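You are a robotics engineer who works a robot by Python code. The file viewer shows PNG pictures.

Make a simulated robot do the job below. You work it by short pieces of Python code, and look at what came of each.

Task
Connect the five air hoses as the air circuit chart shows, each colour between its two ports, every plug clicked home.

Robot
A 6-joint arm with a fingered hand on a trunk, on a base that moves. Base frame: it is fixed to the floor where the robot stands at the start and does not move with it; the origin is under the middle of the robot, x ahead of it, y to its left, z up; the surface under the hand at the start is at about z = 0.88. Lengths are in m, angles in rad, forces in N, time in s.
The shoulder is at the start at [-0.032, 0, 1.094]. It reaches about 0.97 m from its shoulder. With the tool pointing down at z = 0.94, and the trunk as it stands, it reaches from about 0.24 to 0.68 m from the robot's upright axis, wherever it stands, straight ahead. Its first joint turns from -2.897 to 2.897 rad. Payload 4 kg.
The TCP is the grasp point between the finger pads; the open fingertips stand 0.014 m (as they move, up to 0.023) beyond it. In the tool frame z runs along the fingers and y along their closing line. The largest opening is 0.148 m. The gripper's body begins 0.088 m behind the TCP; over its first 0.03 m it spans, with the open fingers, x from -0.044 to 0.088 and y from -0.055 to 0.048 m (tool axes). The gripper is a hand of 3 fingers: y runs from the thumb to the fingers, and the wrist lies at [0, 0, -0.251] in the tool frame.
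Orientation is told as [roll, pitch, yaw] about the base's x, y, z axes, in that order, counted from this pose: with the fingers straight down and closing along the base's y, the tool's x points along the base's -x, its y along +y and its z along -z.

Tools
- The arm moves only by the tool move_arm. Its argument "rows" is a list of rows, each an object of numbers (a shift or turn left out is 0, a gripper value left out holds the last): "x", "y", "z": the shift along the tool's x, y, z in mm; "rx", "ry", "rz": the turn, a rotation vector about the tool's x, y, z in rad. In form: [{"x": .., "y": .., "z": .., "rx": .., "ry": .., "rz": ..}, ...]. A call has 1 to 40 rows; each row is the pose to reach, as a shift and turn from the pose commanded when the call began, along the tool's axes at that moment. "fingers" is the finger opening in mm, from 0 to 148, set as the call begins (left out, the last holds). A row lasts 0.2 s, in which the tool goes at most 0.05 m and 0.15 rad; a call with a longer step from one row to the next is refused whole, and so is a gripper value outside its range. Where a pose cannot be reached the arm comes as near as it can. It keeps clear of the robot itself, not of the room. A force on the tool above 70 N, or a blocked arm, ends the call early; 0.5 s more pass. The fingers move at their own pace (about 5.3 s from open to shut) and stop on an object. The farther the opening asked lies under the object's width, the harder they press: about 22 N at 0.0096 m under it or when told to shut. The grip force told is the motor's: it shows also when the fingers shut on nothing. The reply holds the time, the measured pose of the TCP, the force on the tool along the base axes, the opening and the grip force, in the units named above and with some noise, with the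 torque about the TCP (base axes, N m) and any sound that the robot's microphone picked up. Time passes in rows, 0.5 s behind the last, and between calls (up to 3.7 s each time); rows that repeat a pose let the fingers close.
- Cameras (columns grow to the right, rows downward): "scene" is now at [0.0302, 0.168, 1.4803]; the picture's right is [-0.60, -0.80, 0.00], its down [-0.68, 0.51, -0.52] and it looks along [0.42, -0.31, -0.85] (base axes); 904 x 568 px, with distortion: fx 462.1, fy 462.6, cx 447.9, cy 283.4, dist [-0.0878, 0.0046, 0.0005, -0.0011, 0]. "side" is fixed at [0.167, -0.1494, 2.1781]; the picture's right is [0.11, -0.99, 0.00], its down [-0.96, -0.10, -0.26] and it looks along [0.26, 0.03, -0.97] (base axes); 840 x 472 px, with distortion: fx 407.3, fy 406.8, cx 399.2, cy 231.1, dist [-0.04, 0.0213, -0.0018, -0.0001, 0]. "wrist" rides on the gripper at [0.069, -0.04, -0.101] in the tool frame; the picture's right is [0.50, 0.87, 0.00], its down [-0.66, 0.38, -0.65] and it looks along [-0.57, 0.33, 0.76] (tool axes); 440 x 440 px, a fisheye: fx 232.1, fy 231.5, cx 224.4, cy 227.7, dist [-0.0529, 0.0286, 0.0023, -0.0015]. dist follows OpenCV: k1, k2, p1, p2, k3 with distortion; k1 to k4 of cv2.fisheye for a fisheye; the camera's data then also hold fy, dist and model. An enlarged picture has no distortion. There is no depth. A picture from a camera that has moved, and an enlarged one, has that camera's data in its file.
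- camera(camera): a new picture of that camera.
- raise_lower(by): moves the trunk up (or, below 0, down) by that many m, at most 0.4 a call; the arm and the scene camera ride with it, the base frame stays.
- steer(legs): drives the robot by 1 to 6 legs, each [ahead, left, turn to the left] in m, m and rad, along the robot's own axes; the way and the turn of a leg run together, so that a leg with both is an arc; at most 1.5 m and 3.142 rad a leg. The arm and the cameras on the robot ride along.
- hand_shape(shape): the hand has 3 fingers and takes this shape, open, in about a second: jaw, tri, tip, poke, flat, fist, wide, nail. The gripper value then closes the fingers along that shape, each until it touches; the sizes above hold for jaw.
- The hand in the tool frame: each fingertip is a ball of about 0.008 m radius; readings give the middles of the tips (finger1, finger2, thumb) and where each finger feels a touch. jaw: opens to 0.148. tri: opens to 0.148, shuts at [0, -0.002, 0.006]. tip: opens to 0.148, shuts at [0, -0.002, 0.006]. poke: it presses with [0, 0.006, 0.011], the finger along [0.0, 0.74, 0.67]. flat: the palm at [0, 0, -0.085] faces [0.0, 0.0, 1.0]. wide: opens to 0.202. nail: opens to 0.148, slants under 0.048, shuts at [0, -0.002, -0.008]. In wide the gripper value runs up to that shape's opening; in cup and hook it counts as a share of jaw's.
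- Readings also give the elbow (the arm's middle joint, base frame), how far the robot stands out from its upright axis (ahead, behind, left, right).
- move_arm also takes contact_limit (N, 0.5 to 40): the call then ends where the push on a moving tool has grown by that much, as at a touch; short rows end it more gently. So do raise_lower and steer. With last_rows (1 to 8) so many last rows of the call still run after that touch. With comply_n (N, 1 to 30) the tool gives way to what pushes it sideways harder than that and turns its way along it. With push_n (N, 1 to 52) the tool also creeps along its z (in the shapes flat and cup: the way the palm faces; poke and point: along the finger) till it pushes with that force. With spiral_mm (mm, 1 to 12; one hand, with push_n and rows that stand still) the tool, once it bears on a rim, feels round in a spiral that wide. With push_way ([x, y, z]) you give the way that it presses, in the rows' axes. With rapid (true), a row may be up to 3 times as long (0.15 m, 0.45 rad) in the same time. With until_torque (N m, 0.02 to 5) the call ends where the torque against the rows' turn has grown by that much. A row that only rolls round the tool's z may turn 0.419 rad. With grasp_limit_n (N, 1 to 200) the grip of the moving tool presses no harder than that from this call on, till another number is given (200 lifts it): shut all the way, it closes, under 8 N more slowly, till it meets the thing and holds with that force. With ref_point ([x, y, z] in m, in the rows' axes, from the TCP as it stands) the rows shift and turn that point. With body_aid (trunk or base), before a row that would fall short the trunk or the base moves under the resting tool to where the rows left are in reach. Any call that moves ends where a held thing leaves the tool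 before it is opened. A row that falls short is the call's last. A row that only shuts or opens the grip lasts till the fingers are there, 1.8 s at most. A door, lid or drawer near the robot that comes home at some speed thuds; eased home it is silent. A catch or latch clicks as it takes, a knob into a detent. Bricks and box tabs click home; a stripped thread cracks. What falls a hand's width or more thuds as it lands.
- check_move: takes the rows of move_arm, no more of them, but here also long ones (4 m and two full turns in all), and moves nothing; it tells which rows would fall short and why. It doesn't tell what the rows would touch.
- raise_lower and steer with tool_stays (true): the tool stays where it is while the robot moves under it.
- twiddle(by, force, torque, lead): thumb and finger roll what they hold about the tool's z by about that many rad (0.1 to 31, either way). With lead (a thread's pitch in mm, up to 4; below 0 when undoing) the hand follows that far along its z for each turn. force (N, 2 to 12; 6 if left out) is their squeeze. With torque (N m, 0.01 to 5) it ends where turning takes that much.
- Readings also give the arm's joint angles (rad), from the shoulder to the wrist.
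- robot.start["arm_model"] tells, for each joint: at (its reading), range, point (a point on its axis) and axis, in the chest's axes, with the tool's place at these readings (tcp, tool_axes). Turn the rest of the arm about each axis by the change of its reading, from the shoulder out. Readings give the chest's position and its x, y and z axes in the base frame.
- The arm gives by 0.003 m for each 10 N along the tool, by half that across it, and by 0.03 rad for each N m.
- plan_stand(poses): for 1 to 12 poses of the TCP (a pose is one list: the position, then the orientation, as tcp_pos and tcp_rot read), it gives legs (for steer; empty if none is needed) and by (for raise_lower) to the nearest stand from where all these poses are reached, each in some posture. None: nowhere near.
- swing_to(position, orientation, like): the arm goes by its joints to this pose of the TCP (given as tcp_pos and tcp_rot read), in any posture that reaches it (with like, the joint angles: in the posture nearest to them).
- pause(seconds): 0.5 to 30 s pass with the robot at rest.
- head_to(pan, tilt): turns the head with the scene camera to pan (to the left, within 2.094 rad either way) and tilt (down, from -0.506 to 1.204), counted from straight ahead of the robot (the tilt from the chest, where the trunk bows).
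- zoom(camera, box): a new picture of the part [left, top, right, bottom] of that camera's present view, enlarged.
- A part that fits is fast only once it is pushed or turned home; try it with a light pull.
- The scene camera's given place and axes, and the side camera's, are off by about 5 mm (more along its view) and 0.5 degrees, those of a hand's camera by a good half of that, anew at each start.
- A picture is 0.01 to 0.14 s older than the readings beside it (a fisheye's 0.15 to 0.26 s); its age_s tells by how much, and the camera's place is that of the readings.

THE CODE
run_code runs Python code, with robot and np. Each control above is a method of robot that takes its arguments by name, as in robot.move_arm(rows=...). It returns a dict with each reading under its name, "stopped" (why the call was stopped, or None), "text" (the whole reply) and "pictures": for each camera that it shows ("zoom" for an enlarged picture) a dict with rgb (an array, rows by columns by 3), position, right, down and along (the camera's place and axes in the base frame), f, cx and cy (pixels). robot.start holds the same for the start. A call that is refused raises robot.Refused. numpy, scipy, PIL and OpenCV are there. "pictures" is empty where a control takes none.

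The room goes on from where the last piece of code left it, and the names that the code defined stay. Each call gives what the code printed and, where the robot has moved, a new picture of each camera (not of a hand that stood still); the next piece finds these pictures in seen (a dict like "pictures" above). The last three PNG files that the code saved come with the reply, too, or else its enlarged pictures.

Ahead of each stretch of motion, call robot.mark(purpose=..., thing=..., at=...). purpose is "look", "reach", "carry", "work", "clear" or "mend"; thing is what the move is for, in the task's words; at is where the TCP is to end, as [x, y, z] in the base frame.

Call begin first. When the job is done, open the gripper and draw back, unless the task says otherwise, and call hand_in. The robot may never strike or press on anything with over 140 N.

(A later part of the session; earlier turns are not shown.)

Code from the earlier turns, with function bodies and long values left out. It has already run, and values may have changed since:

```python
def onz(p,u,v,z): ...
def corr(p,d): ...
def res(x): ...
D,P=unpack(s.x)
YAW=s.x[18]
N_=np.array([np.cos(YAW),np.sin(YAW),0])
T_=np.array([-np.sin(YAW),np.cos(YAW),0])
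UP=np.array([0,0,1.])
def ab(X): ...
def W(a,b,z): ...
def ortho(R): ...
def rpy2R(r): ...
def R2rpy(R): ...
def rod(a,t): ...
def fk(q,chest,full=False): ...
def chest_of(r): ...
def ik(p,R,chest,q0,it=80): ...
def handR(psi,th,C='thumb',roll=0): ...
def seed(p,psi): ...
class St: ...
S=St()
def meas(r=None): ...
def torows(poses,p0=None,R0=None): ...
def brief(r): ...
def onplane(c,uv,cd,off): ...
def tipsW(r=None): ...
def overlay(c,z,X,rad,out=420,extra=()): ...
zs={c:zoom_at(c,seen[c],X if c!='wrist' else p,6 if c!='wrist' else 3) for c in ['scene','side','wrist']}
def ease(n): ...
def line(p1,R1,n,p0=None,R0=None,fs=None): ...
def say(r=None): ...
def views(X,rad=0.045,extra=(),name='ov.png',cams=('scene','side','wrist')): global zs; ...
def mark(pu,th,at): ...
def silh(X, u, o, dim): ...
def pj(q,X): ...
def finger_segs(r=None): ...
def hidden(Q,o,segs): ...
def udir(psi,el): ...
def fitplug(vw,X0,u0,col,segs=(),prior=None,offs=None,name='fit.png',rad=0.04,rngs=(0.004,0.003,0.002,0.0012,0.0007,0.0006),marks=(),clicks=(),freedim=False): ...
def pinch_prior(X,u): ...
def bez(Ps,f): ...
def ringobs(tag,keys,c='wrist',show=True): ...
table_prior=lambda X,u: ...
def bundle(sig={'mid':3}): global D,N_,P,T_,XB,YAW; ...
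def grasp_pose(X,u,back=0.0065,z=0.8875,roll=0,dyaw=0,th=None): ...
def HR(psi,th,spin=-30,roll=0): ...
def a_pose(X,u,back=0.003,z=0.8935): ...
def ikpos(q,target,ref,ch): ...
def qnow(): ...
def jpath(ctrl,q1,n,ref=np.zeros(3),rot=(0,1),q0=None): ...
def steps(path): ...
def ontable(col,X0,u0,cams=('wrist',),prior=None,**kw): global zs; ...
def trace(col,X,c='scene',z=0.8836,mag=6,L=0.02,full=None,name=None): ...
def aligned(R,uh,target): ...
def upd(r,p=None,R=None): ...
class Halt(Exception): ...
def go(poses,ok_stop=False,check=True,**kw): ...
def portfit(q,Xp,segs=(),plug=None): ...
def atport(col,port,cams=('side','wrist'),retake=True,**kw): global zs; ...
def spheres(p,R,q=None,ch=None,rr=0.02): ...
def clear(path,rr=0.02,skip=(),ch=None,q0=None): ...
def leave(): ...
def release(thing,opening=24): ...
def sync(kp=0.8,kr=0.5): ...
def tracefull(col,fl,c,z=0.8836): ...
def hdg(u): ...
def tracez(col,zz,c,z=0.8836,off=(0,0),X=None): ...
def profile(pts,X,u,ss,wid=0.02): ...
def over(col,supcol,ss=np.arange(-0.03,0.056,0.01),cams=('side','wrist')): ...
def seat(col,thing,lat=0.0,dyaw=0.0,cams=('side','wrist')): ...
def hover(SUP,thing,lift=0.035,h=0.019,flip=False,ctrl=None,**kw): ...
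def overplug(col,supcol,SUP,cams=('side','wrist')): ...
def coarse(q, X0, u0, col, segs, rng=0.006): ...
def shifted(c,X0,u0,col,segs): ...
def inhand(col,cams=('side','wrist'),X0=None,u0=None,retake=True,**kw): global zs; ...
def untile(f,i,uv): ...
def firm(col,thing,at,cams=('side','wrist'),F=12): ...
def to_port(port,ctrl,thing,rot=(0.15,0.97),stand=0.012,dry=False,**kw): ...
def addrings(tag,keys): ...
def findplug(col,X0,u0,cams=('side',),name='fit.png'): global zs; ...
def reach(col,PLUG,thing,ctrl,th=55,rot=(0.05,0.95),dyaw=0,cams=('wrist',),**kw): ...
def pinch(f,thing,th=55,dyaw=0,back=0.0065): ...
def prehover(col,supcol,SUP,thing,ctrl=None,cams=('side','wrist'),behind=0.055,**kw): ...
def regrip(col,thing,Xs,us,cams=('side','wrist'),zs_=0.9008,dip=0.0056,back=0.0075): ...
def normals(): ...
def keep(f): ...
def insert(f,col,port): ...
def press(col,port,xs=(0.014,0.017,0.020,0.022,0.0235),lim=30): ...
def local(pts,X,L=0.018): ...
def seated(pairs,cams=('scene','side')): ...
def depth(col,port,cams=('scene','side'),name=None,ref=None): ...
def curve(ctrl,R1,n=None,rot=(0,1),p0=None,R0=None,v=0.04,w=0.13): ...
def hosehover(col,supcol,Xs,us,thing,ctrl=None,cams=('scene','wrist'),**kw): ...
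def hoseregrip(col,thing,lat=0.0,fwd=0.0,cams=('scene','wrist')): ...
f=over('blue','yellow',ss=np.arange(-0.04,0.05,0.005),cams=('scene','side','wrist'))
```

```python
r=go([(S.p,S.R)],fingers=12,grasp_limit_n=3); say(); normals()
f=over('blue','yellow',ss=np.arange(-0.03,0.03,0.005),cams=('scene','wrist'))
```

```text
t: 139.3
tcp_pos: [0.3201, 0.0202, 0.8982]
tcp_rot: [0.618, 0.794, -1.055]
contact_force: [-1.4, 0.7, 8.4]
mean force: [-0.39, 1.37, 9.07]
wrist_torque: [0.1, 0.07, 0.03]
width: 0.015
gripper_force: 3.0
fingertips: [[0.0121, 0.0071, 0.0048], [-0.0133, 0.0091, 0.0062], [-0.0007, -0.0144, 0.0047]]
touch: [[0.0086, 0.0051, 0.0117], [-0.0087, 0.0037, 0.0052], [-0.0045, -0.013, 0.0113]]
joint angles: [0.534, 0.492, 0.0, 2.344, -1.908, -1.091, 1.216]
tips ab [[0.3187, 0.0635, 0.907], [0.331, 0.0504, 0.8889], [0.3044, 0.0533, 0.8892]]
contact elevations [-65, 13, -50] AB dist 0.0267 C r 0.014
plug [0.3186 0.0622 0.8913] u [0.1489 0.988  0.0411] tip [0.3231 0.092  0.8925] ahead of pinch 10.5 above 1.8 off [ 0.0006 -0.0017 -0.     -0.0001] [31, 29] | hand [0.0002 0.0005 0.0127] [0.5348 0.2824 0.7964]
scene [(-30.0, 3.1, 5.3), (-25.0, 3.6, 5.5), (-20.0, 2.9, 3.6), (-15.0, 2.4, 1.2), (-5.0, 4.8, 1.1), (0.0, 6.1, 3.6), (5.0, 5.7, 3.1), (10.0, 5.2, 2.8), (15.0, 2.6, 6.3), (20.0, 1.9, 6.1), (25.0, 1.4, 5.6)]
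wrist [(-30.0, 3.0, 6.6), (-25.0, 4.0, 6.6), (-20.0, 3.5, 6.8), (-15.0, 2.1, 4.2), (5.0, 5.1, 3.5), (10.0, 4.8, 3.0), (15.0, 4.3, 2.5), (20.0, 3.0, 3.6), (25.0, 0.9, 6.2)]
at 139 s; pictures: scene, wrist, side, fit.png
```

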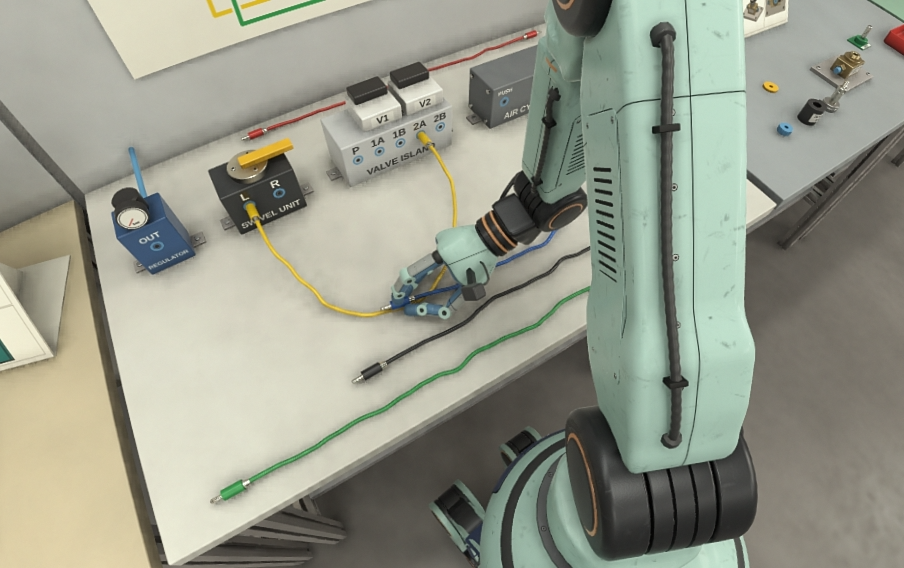

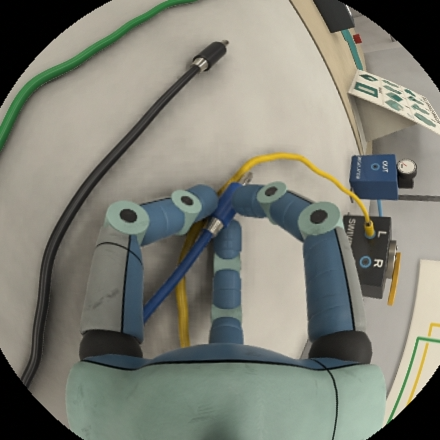

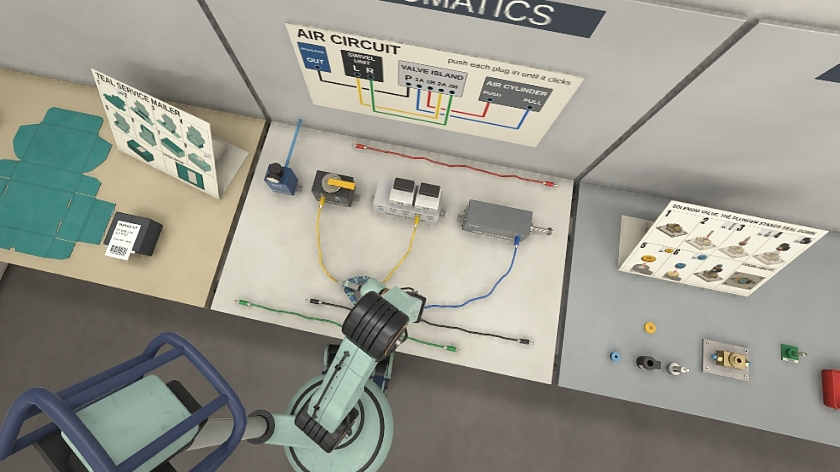

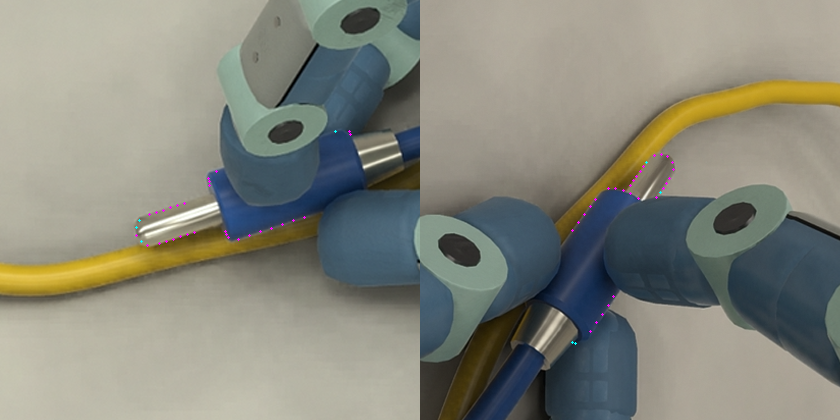

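```python
f=firm('blue','blue hose, left plug',P['1A']-0.05*N_,cams=('scene','wrist')); normals()
```

```text
t: 140.0
tcp_pos: [0.3207, 0.0192, 0.8964]
tcp_rot: [0.621, 0.796, -1.055]
contact_force: [0.1, -2.0, 6.9]
mean force: [-0.78, -0.56, 7.22]
wrist_torque: [0.14, -0.03, 0.0]
width: 0.0146
gripper_force: 11.6
fingertips: [[0.011, 0.0061, 0.0045], [-0.0102, 0.0092, 0.0046], [-0.0005, -0.0129, 0.0056]]
touch: [[0.0092, 0.0048, 0.0126], [-0.0084, 0.0038, 0.0052], [-0.0011, -0.0081, 0.004]]
joint angles: [0.536, 0.492, 0.0, 2.342, -1.906, -1.091, 1.213]
tips ab [[0.3189, 0.0616, 0.9042], [0.3303, 0.0499, 0.8902], [0.3065, 0.0534, 0.8876]]
t: 140.9
tcp_pos: [0.3204, 0.0204, 0.9146]
tcp_rot: [0.616, 0.791, -1.059]
contact_force: [-0.2, -0.4, -0.3]
wrist_torque: [0.01, -0.01, 0.01]
width: 0.0147
gripper_force: 8.0
fingertips: [[0.0092, 0.005, 0.0033], [-0.0108, 0.0085, 0.005], [0.0, -0.0134, 0.0051]]
touch: [[0.0045, 0.0021, 0.0078], [-0.0089, 0.0039, 0.0045], [-0.0019, -0.0082, 0.0049]]
joint angles: [0.536, 0.438, 0.0, 2.351, -1.93, -1.101, 1.264]
tips ab [[0.3181, 0.0606, 0.9213], [0.3296, 0.0509, 0.9075], [0.3054, 0.0544, 0.9062]]
plug [0.3193 0.0608 0.9072] u [ 0.1605  0.979  -0.1256] tip [0.3241 0.0903 0.9034] ahead of pinch 8.3 above 1.3 off [-0.0006 -0.0004  0.      0.    ] [27, 19] | hand [-0.0012  0.0004  0.0117] [0.4098 0.223  0.8845]
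contact elevations [-86, -3, 9] AB dist 0.0244 C r 0.0105
at 141 s; pictures: scene, wrist, side, fit.png
```

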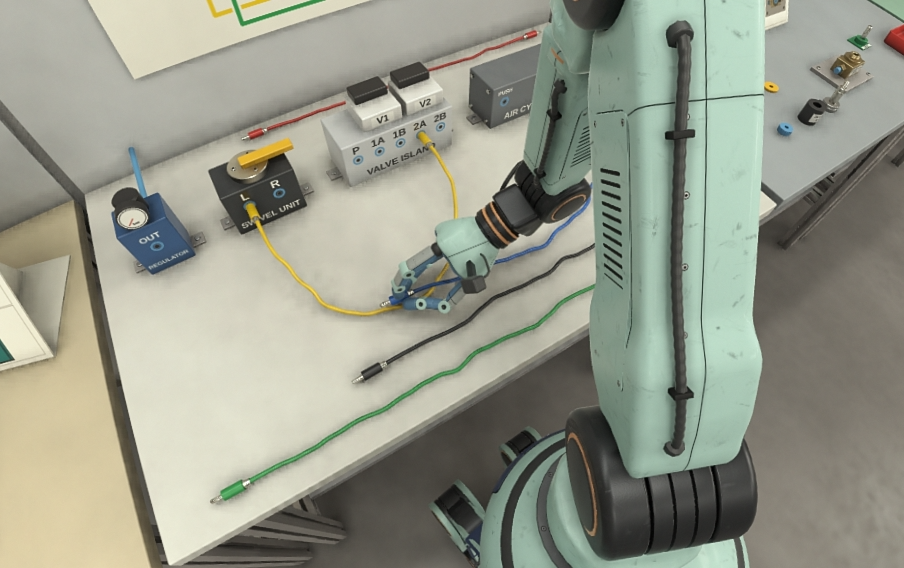

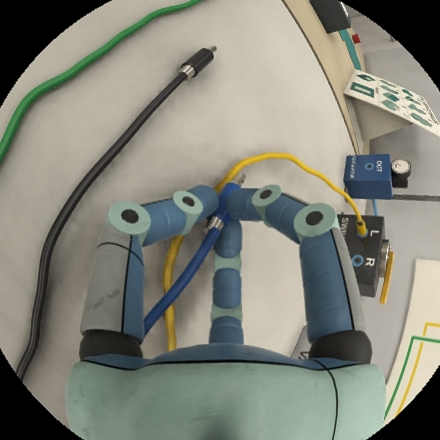

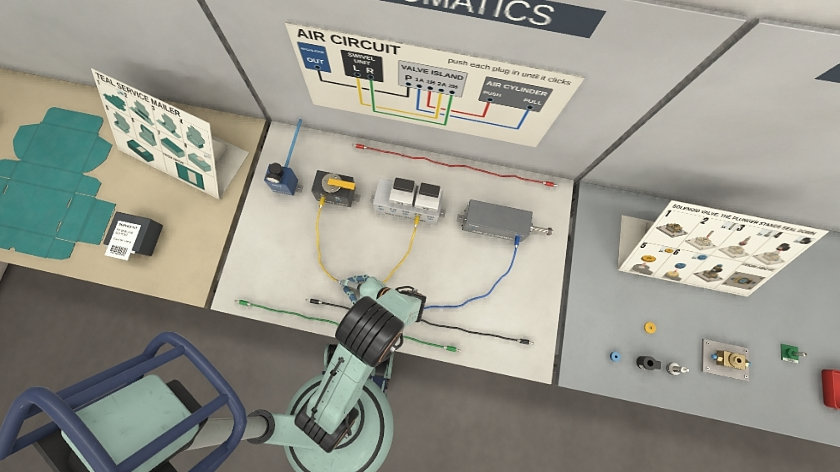

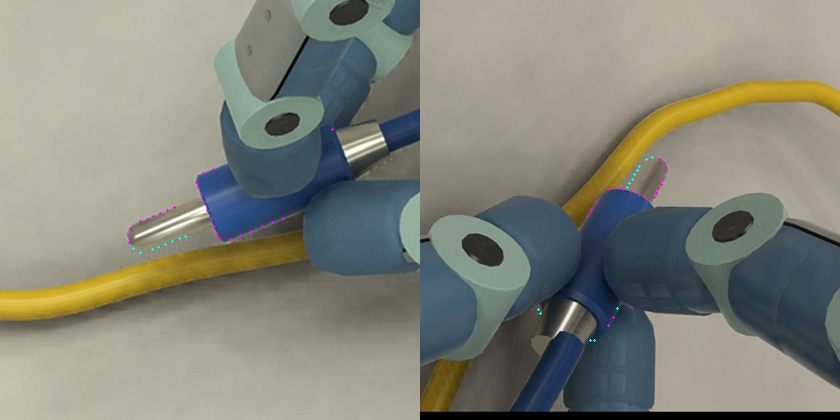

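```python
sync()
to_port('1A',[S.p+0.03*UP+0.04*N_,W(0.44,0.02,0.955),W(0.49,-0.03,0.945)],'blue hose, left plug',v=0.03,rot=(0.1,0.98))
normals(); f=inhand('blue',name=None); f=atport('blue','1A',cams=('scene','side','wrist')); keep(f)
```

```text
sync mm [ 1.3 -0.8  0.6] [ 0.001 -0.     0.001]
clear {'table': (0.0186, 'f20', 0)} steps [0.021 0.129] 
 q min [ 0.19  0.38  0.    2.28 -1.94 -1.12  1.1 ] max [ 0.53  0.43  0.    2.41 -0.1  -0.9   1.41]
t: 145.2
tcp_pos: [0.5174, -0.0896, 0.9415]
tcp_rot: [0.764, 0.875, -2.358]
contact_force: [-0.7, 0.6, -0.5]
wrist_torque: [-0.01, -0.01, 0.01]
width: 0.0133
gripper_force: 8.1
fingertips: [[0.0083, 0.0043, 0.0037], [-0.0109, 0.0078, 0.0063], [0.0, -0.0134, 0.0051]]
touch: [[0.0041, 0.0019, 0.0077], [-0.0095, 0.0047, 0.0045], [-0.0023, -0.0082, 0.0043]]
joint angles: [0.194, 0.405, 0.0, 2.391, -0.108, -0.902, 1.105]
tips ab [[0.5313, -0.0376, 0.9481], [0.5266, -0.0502, 0.9337], [0.5253, -0.0264, 0.9332]]
sync mm [ 1.4 -0.8  0.4] [-0.003  0.003 -0.   ]
contact elevations [-78, 8, 9] AB dist 0.0239 C r 0.0093
plug [ 0.5342 -0.0388  0.9361] u [0.9995 0.0301 0.0076] tip [ 0.5643 -0.0379  0.9363] ahead of pinch 8.3 above 2.6 off [ 0.0005 -0.0004  0.      0.    ] [25, 26] | hand [-0.0003  0.0007  0.0118] [0.4276 0.1977 0.8821]
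scene ring offset mm [-0.03  0.01 -0.11] 52
side ring offset mm [ 0.56 -0.07  0.16] 52
wrist ring offset mm [ 0.32  0.06 -0.16] 56
tip-port mm [-10.    0.1   0.9] u [ 0.9998  0.0181 -0.0054] sd [0.0001 0.0001 0.0002 0.0055 0.0077] [14, 28, 28] off [ 0.  0. -0. -0.  0. -0.]
hand [-0.0004  0.0005  0.0121] [0.4118 0.2024 0.8885]
at 145 s; pictures: scene, wrist, side, fit.png
```

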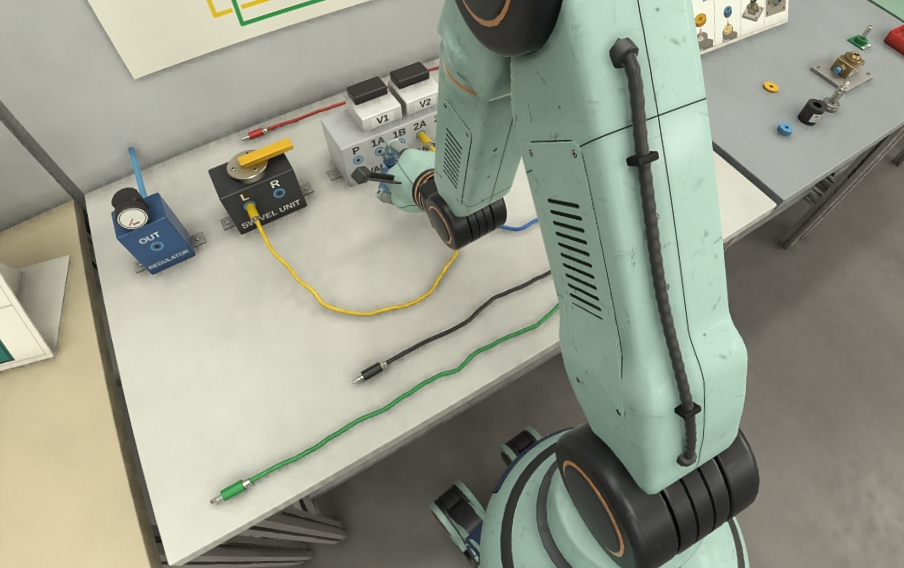

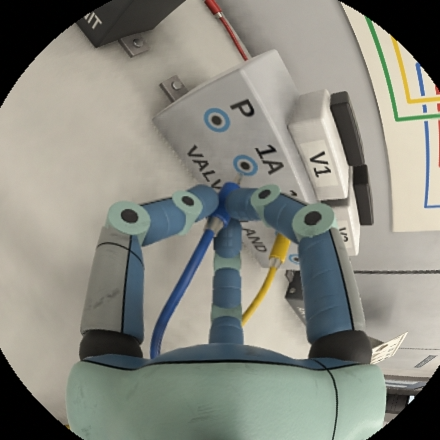

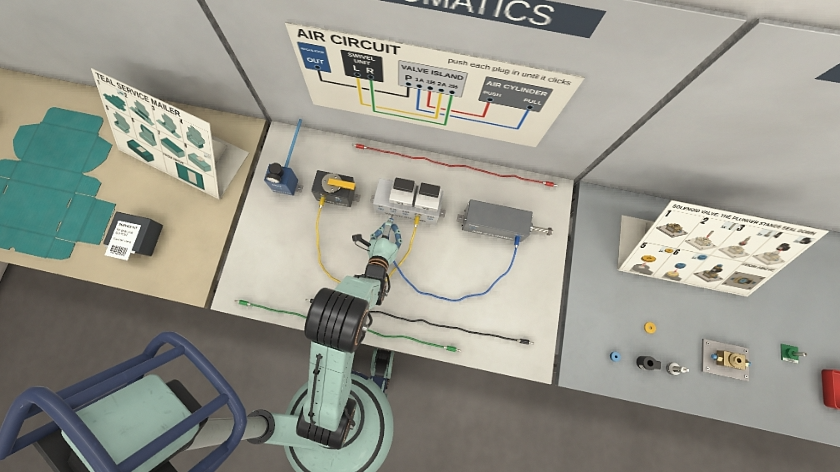

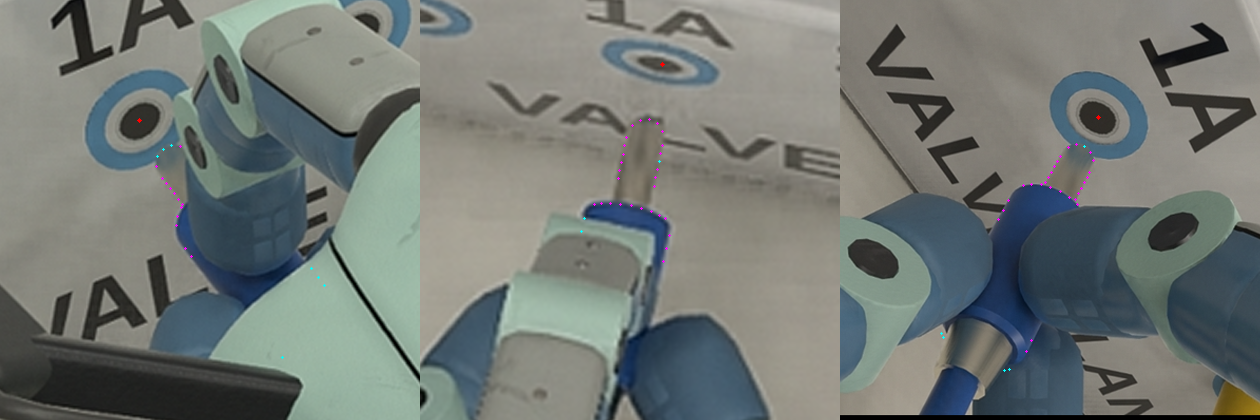

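```python
def insert(f,col,port):
    d=ab(f['tip']-P[port]); p,R=meas(); th=R.T@(f['tip']-p)
    R0=aligned(S.R,S.R.T@f['u'],N_) if f['u']@N_<np.cos(np.radians(1.5)) else S.R.copy()
    pface=S.p+S.R@th-R0@th-d[1]*T_-d[2]*UP-d[0]*N_; S.pface=pface
    mark('work','%s hose plug into port %s'%(col,port),pface+0.0164*N_)
    r=go([(pface+N_*x,R0) for x in (-0.007,-0.004,-0.0015,0.001,0.0035,0.006,0.008)],contact_limit=7,ok_stop=True)
    print('entered',r['contact_force'],r['stopped'],'depth',(meas()[0]-pface)@N_)
    if r['stopped']: say(); raise Halt('resistance at the mouth')
    press(col,port,xs=(0.011,0.015,0.019,0.022,0.025,0.0265))
insert(f,'blue','1A')
views(P['1A']-0.012*N_,rad=0.03,extra=[P['1A']])
```

```text
entered [-3.9, 0.4, 1.5] None depth 0.005243688404858728
t: 148.7
tcp_pos: [0.5448, -0.0918, 0.9423]
tcp_rot: [0.764, 0.875, -2.358]
contact_force: [-17.1, 1.3, 6.7]
wrist_torque: [0.0, -0.08, 0.01]
width: 0.0141
gripper_force: 21.9
fingertips: [[0.0064, 0.0034, 0.0019], [-0.0107, 0.0083, 0.0046], [0.0006, -0.0132, 0.0047]]
touch: [[0.0042, 0.0029, 0.0102], [-0.0094, 0.0031, 0.0052], [-0.0024, -0.0089, 0.0049]]
joint angles: [0.185, 0.44, 0.0, 2.293, -0.105, -0.836, 1.108]
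heard: snap
tips ab [[0.5562, -0.0372, 0.9478], [0.5528, -0.05, 0.9356], [0.5527, -0.0257, 0.9347]]
depth 0.017790637924274207
pull [8.5479 0.9506 3.6   ] depth 0.015561852815687338 None
at 150 s; pictures: scene, wrist, side, ov.png
```

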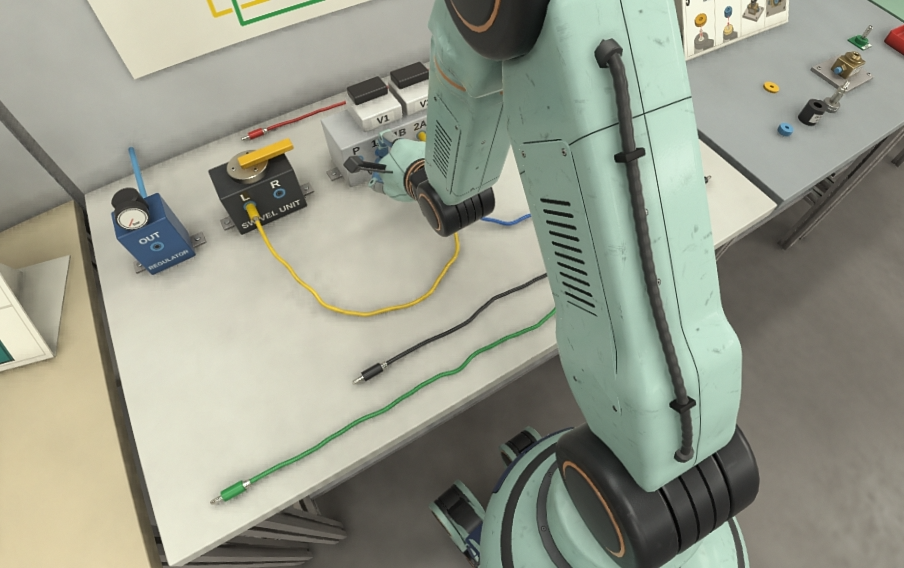

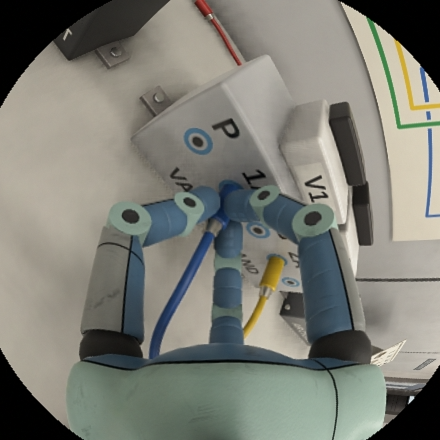

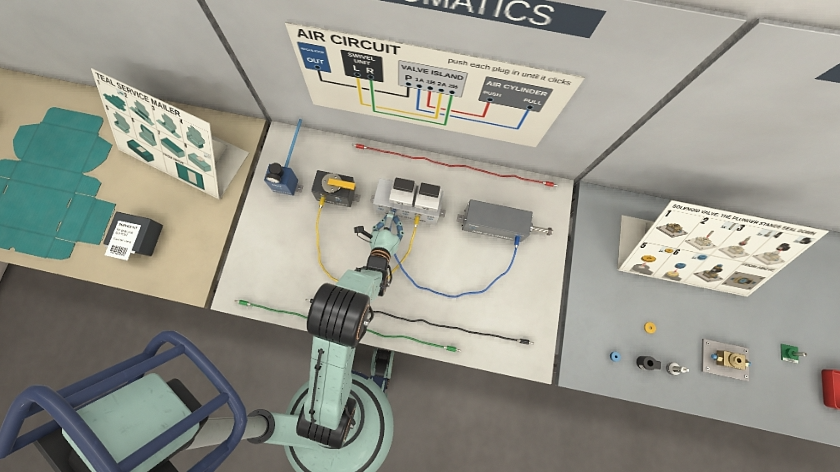

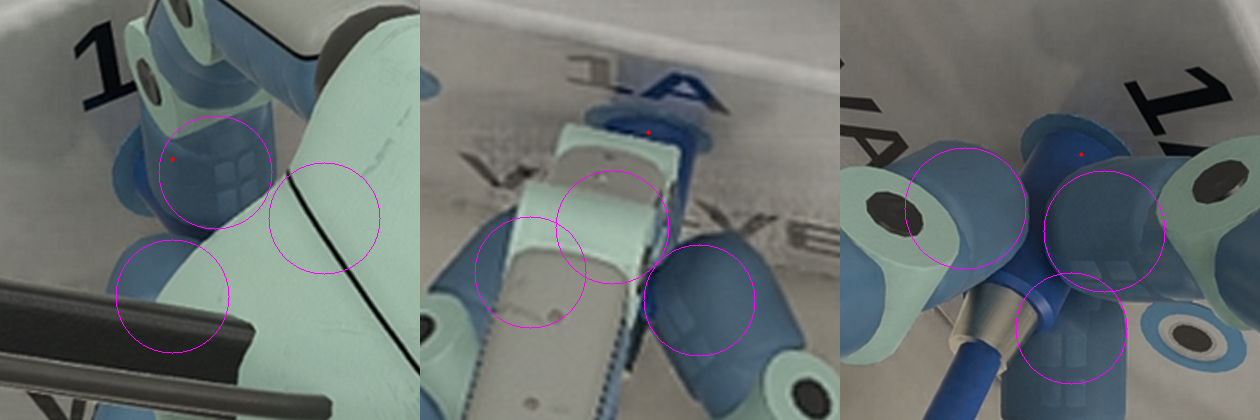

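```python
PLUG=findplug('black',W(0.25,0.147,0.8872),udir(YAW+np.radians(92),0),('scene',),name='fit0.png')
SUP=findplug('green',W(0.2,0.362,0.8872),T_,('scene','side'),name='fit1.png')
r=release('blue hose plug in port 1A'); sync()
f=reach('black',PLUG,'black hose, left plug',[S.p+0.03*UP-0.03*N_,W(0.46,0.10,1.0),W(0.36,0.15,0.98)],th=52,rot=(0.0,0.72),cams=('wrist',))
depth('blue','1A',ref='P')
```

```text
on table [0.2486 0.1429 0.8872] [-0.0332  0.9994 -0.0014] [0.0001 0.0001] [50]
on table [0.1966 0.3591 0.8872] [-0.0038  1.      0.0087] [-0.     -0.0003  0.      0.    ] [50, 44]
sync mm [-0.7 -0.   1.2] [-0.001  0.002 -0.001]
clear {'table': (0.0083, 'f20', 27)} steps [0.024 0.13 ] 
 q min [ 0.2   0.18  0.    2.37 -1.95 -1.04  1.13] max [ 0.34  0.36  0.    2.52 -0.15 -0.78  1.47]
t: 157.3
tcp_pos: [0.2612, 0.1127, 0.909]
tcp_rot: [0.565, 0.75, -0.889]
contact_force: [-0.6, -0.2, -0.1]
wrist_torque: [0.02, 0.03, 0.03]
width: 0.0236
gripper_force: 0.1
fingertips: [[0.0172, 0.0099, 0.006], [-0.0177, 0.0098, 0.0066], [-0.0008, -0.0199, 0.0057]]
joint angles: [0.291, 0.353, 0.0, 2.522, -1.864, -0.977, 1.175]
tips ab [[0.2482, 0.155, 0.9209], [0.2661, 0.1373, 0.8967], [0.232, 0.1354, 0.8971]]
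sync mm [-0.1  1.5  0.2] [ 0.    -0.003  0.003]
on table [0.2481 0.1437 0.8872] [-0.0317  0.9995  0.0077] [ 0. -0.] [38]
1A gap mm 1.2 [-14.9  -0.2  -0.1] [34, 33]
at 157 s; pictures: scene, wrist, side, fit0.png, fit1.png, fit.png
```

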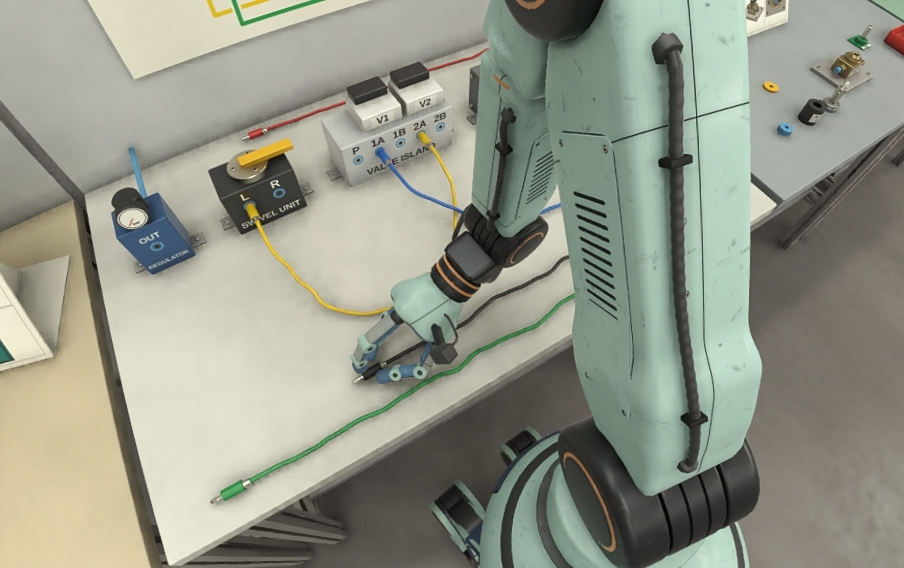

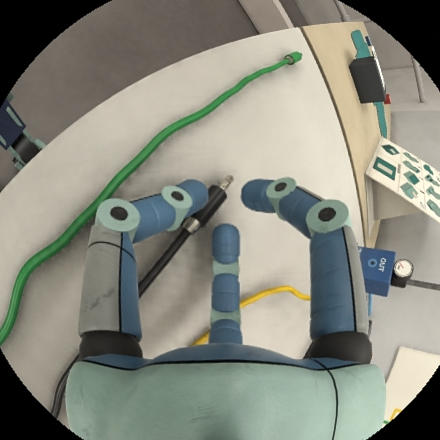

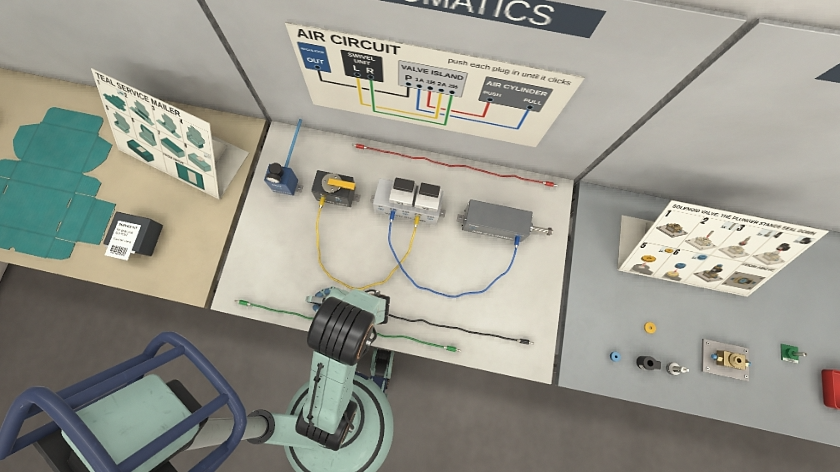

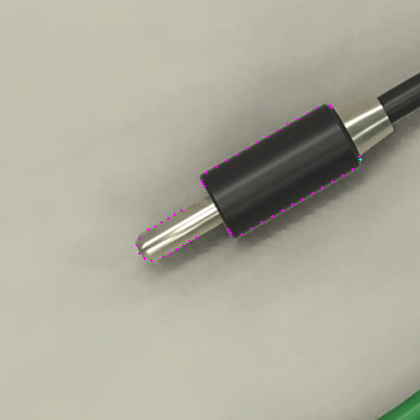

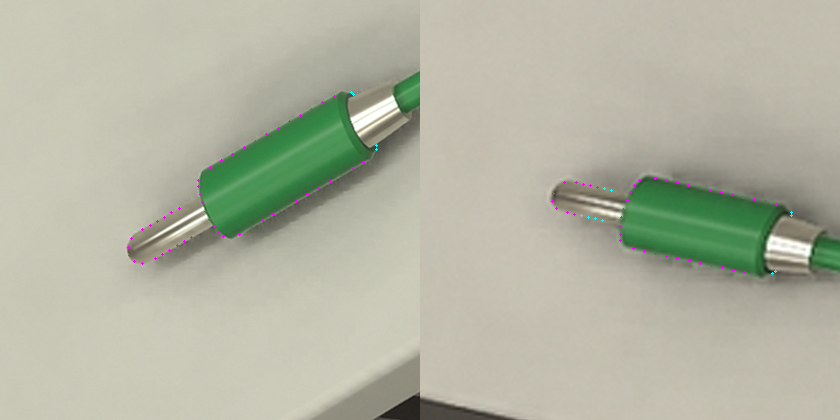

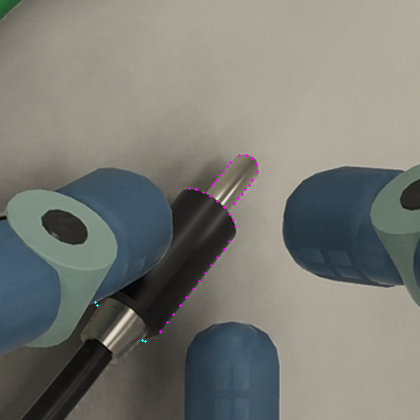

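```python
PLUG=f
def prehover(col,supcol,SUP,thing,ctrl=None,cams=('side','wrist'),offset=None,dyaw=0,**kw):
    ps,Rs=grasp_pose(SUP['X'],SUP['u'],back=0.007,z=0.8885,dyaw=dyaw)
    pe=ps+(-0.055*SUP['u']*[1,1,0] if offset is None else offset)+0.026*UP
    mark('carry',thing,ps+0.015*UP)
    path=curve((ctrl or [S.p+0.04*UP,S.p+0.04*UP])+[pe+0.005*UP,pe],Rs,**kw); clear(path,rr=0.015)
    r=go(path); say(); sync(); normals()
    f=inhand(col,cams,name='fit0.png')
    SS=findplug(supcol,SUP['X'],SUP['u'],cams[:1])
    return f,ontable(supcol,SS['X'],SS['u'],('wrist',),name='fit1.png'),SS
pinch(PLUG,'black hose, left plug',th=52,back=0.006)
f,SW,SS=prehover('black','green',SUP,'black hose, left plug',ctrl=[S.p+0.04*UP,W(0.27,0.22,0.935),W(0.25,0.30,0.93)],cams=('scene','wrist'),offset=0.028*N_-0.018*T_,dyaw=0.09,v=0.03)
```

```text
down [-2.5, -0.3, 11.6] [[0.2482, 0.153, 0.9122], [0.2668, 0.1372, 0.8899], [0.2336, 0.1348, 0.8908]]
t: 159.3
tcp_pos: [0.2598, 0.1114, 0.8981]
tcp_rot: [0.562, 0.752, -0.89]
contact_force: [-1.3, -0.7, 3.6]
mean force: [-1.86, -0.23, 8.0]
wrist_torque: [0.05, 0.06, 0.01]
width: 0.0153
gripper_force: 3.4
fingertips: [[0.0107, 0.0063, 0.0049], [-0.0128, 0.0091, 0.0059], [0.0007, -0.0135, 0.0044]]
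touch: [-, [-0.0099, 0.0028, 0.0068], [-0.0035, -0.0123, 0.011]]
joint angles: [0.293, 0.394, 0.0, 2.515, -1.843, -0.969, 1.134]
tips ab [[0.2473, 0.1481, 0.9048], [0.2617, 0.1376, 0.8893], [0.2354, 0.1358, 0.8906]]
clear {'table': (0.005, 'thumb0', 0)} steps [0.029 0.01 ] 
 q min [-0.35  0.29  0.    2.48 -1.85 -0.98  1.15] max [ 0.28  0.37  0.    2.52 -1.33 -0.86  1.28]
t: 162.2
tcp_pos: [0.2562, 0.3086, 0.9224]
tcp_rot: [0.616, 0.788, -0.787]
contact_force: [0.4, -0.8, 0.5]
wrist_torque: [0.0, -0.02, 0.0]
width: 0.0141
gripper_force: 2.9
fingertips: [[0.009, 0.0046, 0.0032], [-0.0125, 0.0086, 0.0057], [0.0007, -0.0135, 0.0044]]
touch: [-, [-0.0101, 0.0018, 0.0063], [-0.0037, -0.0102, 0.0059]]
joint angles: [-0.347, 0.356, 0.0, 2.48, -1.333, -0.86, 1.216]
tips ab [[0.2231, 0.3408, 0.9288], [0.2379, 0.3347, 0.9138], [0.2124, 0.3313, 0.9149]]
sync mm [-0.3 -1.7 -1. ] [ 0.004 -0.    -0.001]
contact elevations [None, -11, -28] AB dist 0.0258 C r 0.0101
plug [0.2235 0.3404 0.9138] u [-0.0524  0.9986 -0.0042] tip [0.222  0.3704 0.9137] ahead of pinch 7.5 above -0.5 off [ 0.0009 -0.0013 -0.     -0.0001] [29, 24] | hand [-0.0021 -0.0013  0.0115] [0.4727 0.3245 0.8193]
on table [0.1969 0.3591 0.8872] [-0.0042  1.      0.0071] [ 0.0001 -0.0002] [48]
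on table [0.1953 0.3594 0.8871] [-0.0029  1.      0.0077] [-0. -0.] [48]
at 162 s; pictures: scene, wrist, side, fit0.png, fit.png, fit1.png
```

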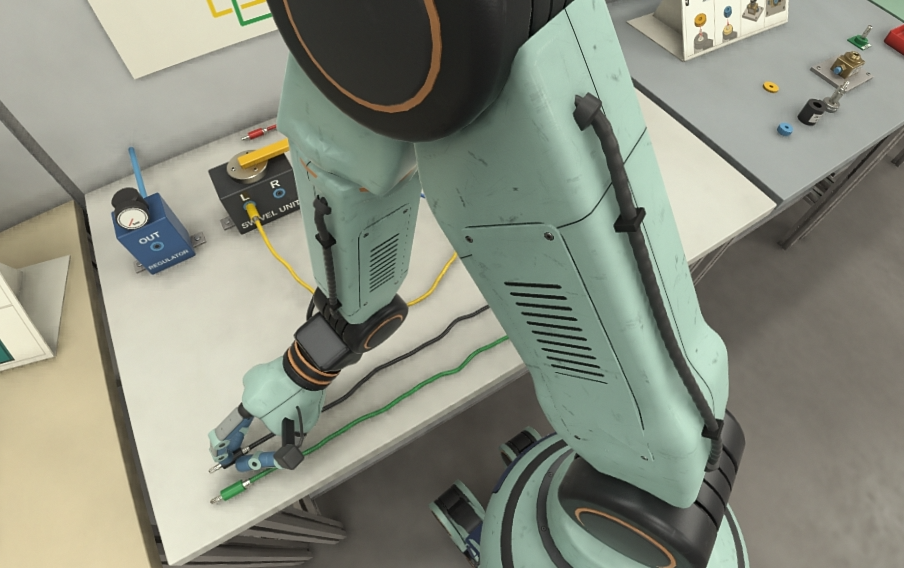

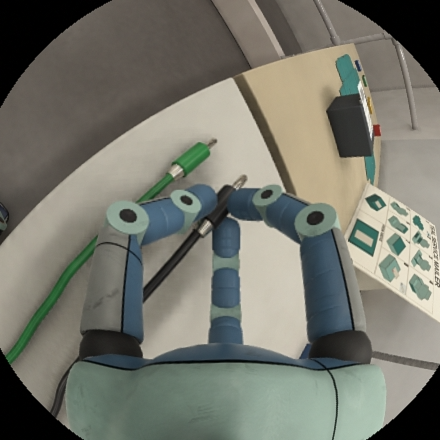

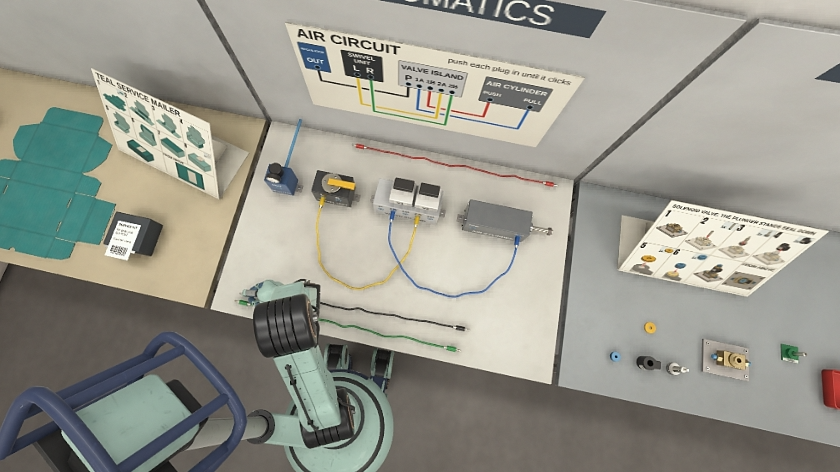

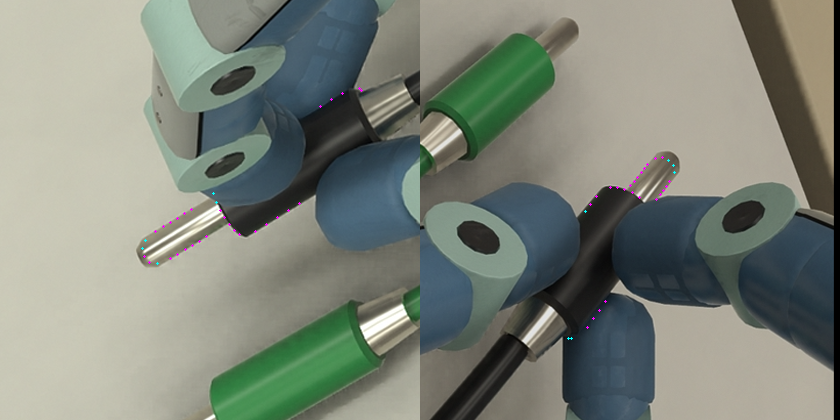

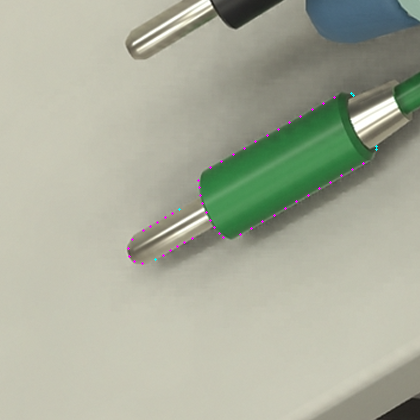

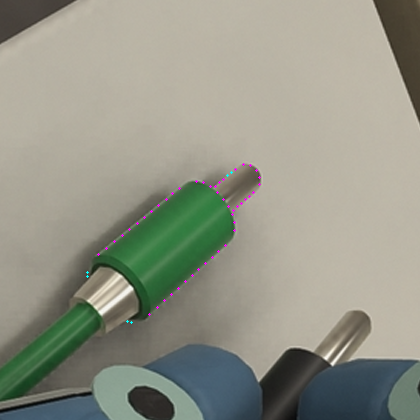

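```python
f=regrip('black','black hose, left plug',SW['X']+0.0008*N_,udir(YAW+np.radians(93),0),cams=('scene','wrist'),dip=0.006)
if f['deep']>0.003:
    f=firm('black','black hose, left plug',P['OUT']-0.05*N_,cams=('scene','wrist')); normals()
```

```text
rest [0.3, 0.2, 0.6] 2.4 pinch-target mm [-1.7  0.1  3. ]
t: 164.5
tcp_pos: [0.229, 0.3306, 0.9057]
tcp_rot: [0.619, 0.79, -0.832]
contact_force: [0.0, -1.2, 0.3]
wrist_torque: [0.01, 0.0, 0.0]
width: 0.0181
gripper_force: 0.0
fingertips: [[0.0106, 0.0062, 0.0037], [-0.0139, 0.0099, 0.0058], [-0.0004, -0.0165, 0.0052]]
touch: [[0.0064, 0.0041, 0.008], -, -]
joint angles: [-0.459, 0.407, 0.0, 2.552, -1.075, -0.878, 1.052]
tips ab [[0.1947, 0.3617, 0.9136], [0.2106, 0.3531, 0.8965], [0.1811, 0.3503, 0.8957]]
plug [0.1948 0.3627 0.8961] u [-0.1424  0.9897  0.0115] tip [0.1906 0.3925 0.8964] ahead of pinch 11.0 above -0.2 off [ 0.0011 -0.0024 -0.     -0.    ] [29, 33] | hand [-0.0015 -0.0006  0.0146] [0.5487 0.2097 0.8093]
at 165 s; pictures: scene, wrist, side, fit1.png
```

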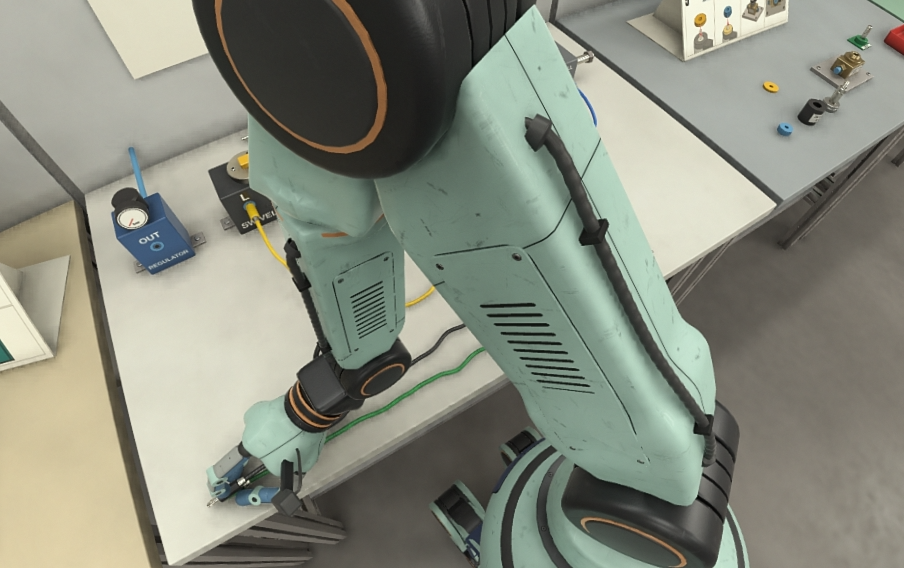

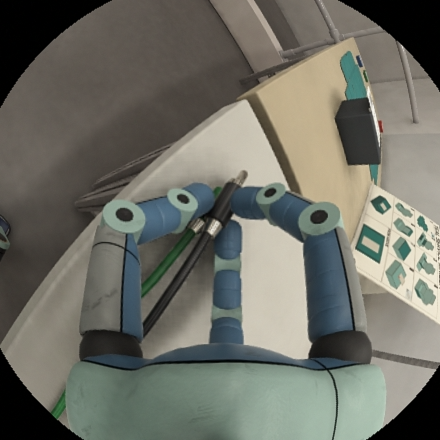

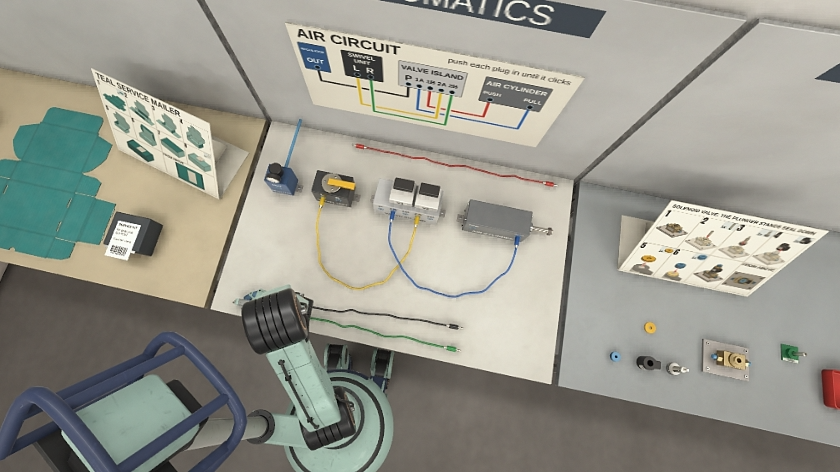

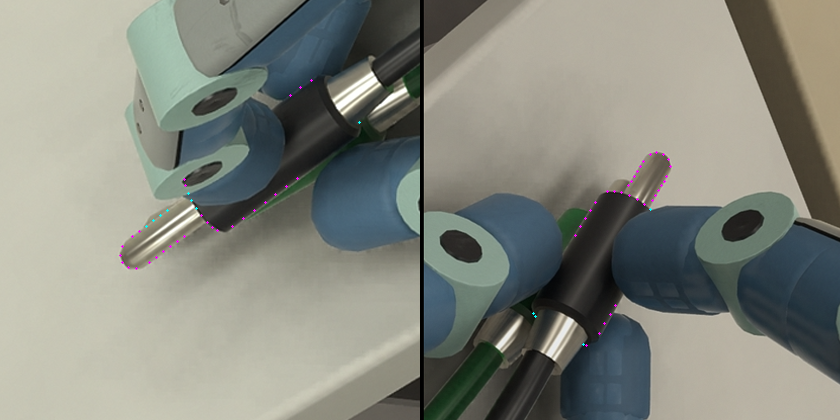

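```python
qw=corr(zs['wrist'],D['wrist']); qc=corr(zs['scene'],D['scene'])
print('green ferrule end',ab(onz(qw,*untile(f,1,(490,349)),0.8872)),'tip',ab(onz(qw,*untile(f,1,(620,192)),0.8872)),ab(onz(qc,*untile(f,0,(160,229)),0.8872)))
f=inhand('black',('scene','side','wrist'),X0=f['X']+0.003*UP,u0=f['u'],name='fit1.png')
```

```text
green ferrule end [0.1932 0.3382 0.8872] tip [0.1937 0.3858 0.8872] [0.1971 0.3868 0.8872]
plug [0.1948 0.3627 0.8961] u [-0.1425  0.9898  0.0098] tip [0.1905 0.3925 0.8964] ahead of pinch 11.0 above -0.1 off [ 0.0011 -0.0023 -0.0015  0.0002  0.     -0.    ] [32, 7, 33] | hand [-0.0015 -0.0006  0.0146] [0.5475 0.209  0.8103]
at 165 s; pictures: fit1.png
```

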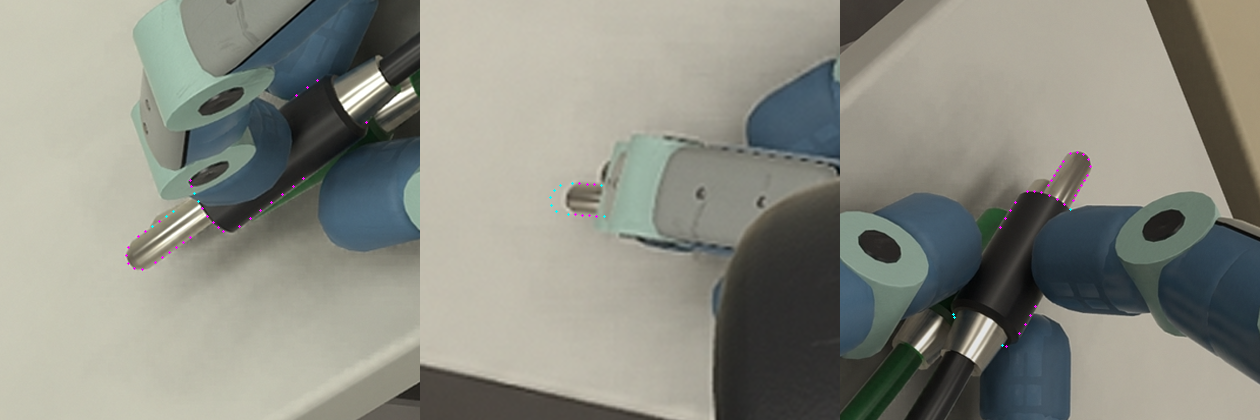

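```python
f=firm('black','black hose, left plug',P['OUT']-0.05*N_,cams=('scene','wrist')); el=normals()
```

```text
t: 165.6
tcp_pos: [0.2291, 0.3309, 0.9059]
tcp_rot: [0.619, 0.79, -0.832]
contact_force: [-0.1, -0.5, 1.4]
mean force: [-0.11, -0.15, 0.71]
wrist_torque: [0.06, 0.02, 0.01]
width: 0.0139
gripper_force: 8.4
fingertips: [[0.0106, 0.0062, 0.0037], [-0.01, 0.0082, 0.0045], [-0.0004, -0.0131, 0.005]]
touch: [[0.0073, 0.0039, 0.0089], [-0.0065, 0.0038, 0.0049], [-0.0008, -0.0083, 0.0046]]
joint angles: [-0.459, 0.407, 0.0, 2.552, -1.075, -0.878, 1.052]
tips ab [[0.1948, 0.362, 0.9138], [0.2073, 0.3536, 0.8996], [0.1841, 0.3515, 0.8974]]
t: 166.7
tcp_pos: [0.2284, 0.3303, 0.9264]
tcp_rot: [0.617, 0.789, -0.831]
contact_force: [0.8, 0.6, 0.1]
wrist_torque: [0.04, 0.02, -0.02]
width: 0.0144
gripper_force: 8.9
fingertips: [[0.0106, 0.0062, 0.0037], [-0.0098, 0.0072, 0.004], [-0.0007, -0.0141, 0.0044]]
touch: [[0.0074, 0.0043, 0.009], [-0.0084, 0.0032, 0.0053], [-0.0013, -0.0076, 0.0047]]
joint angles: [-0.463, 0.332, 0.0, 2.559, -1.121, -0.845, 1.131]
tips ab [[0.1941, 0.3614, 0.9343], [0.2057, 0.3523, 0.9201], [0.1828, 0.3499, 0.9176]]
plug [0.1934 0.3606 0.9204] u [-0.1013  0.9918 -0.0783] tip [0.1904 0.3904 0.918 ] ahead of pinch 9.4 above 2.3 off [ 0.0009 -0.0023  0.      0.    ] [30, 32] | hand [ 0.0007 -0.0003  0.0111] [0.4645 0.2115 0.8599]
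contact elevations [-70, -18, 18] AB dist 0.0232 C r 0.0123
at 167 s; pictures: scene, wrist, side, fit.png
```

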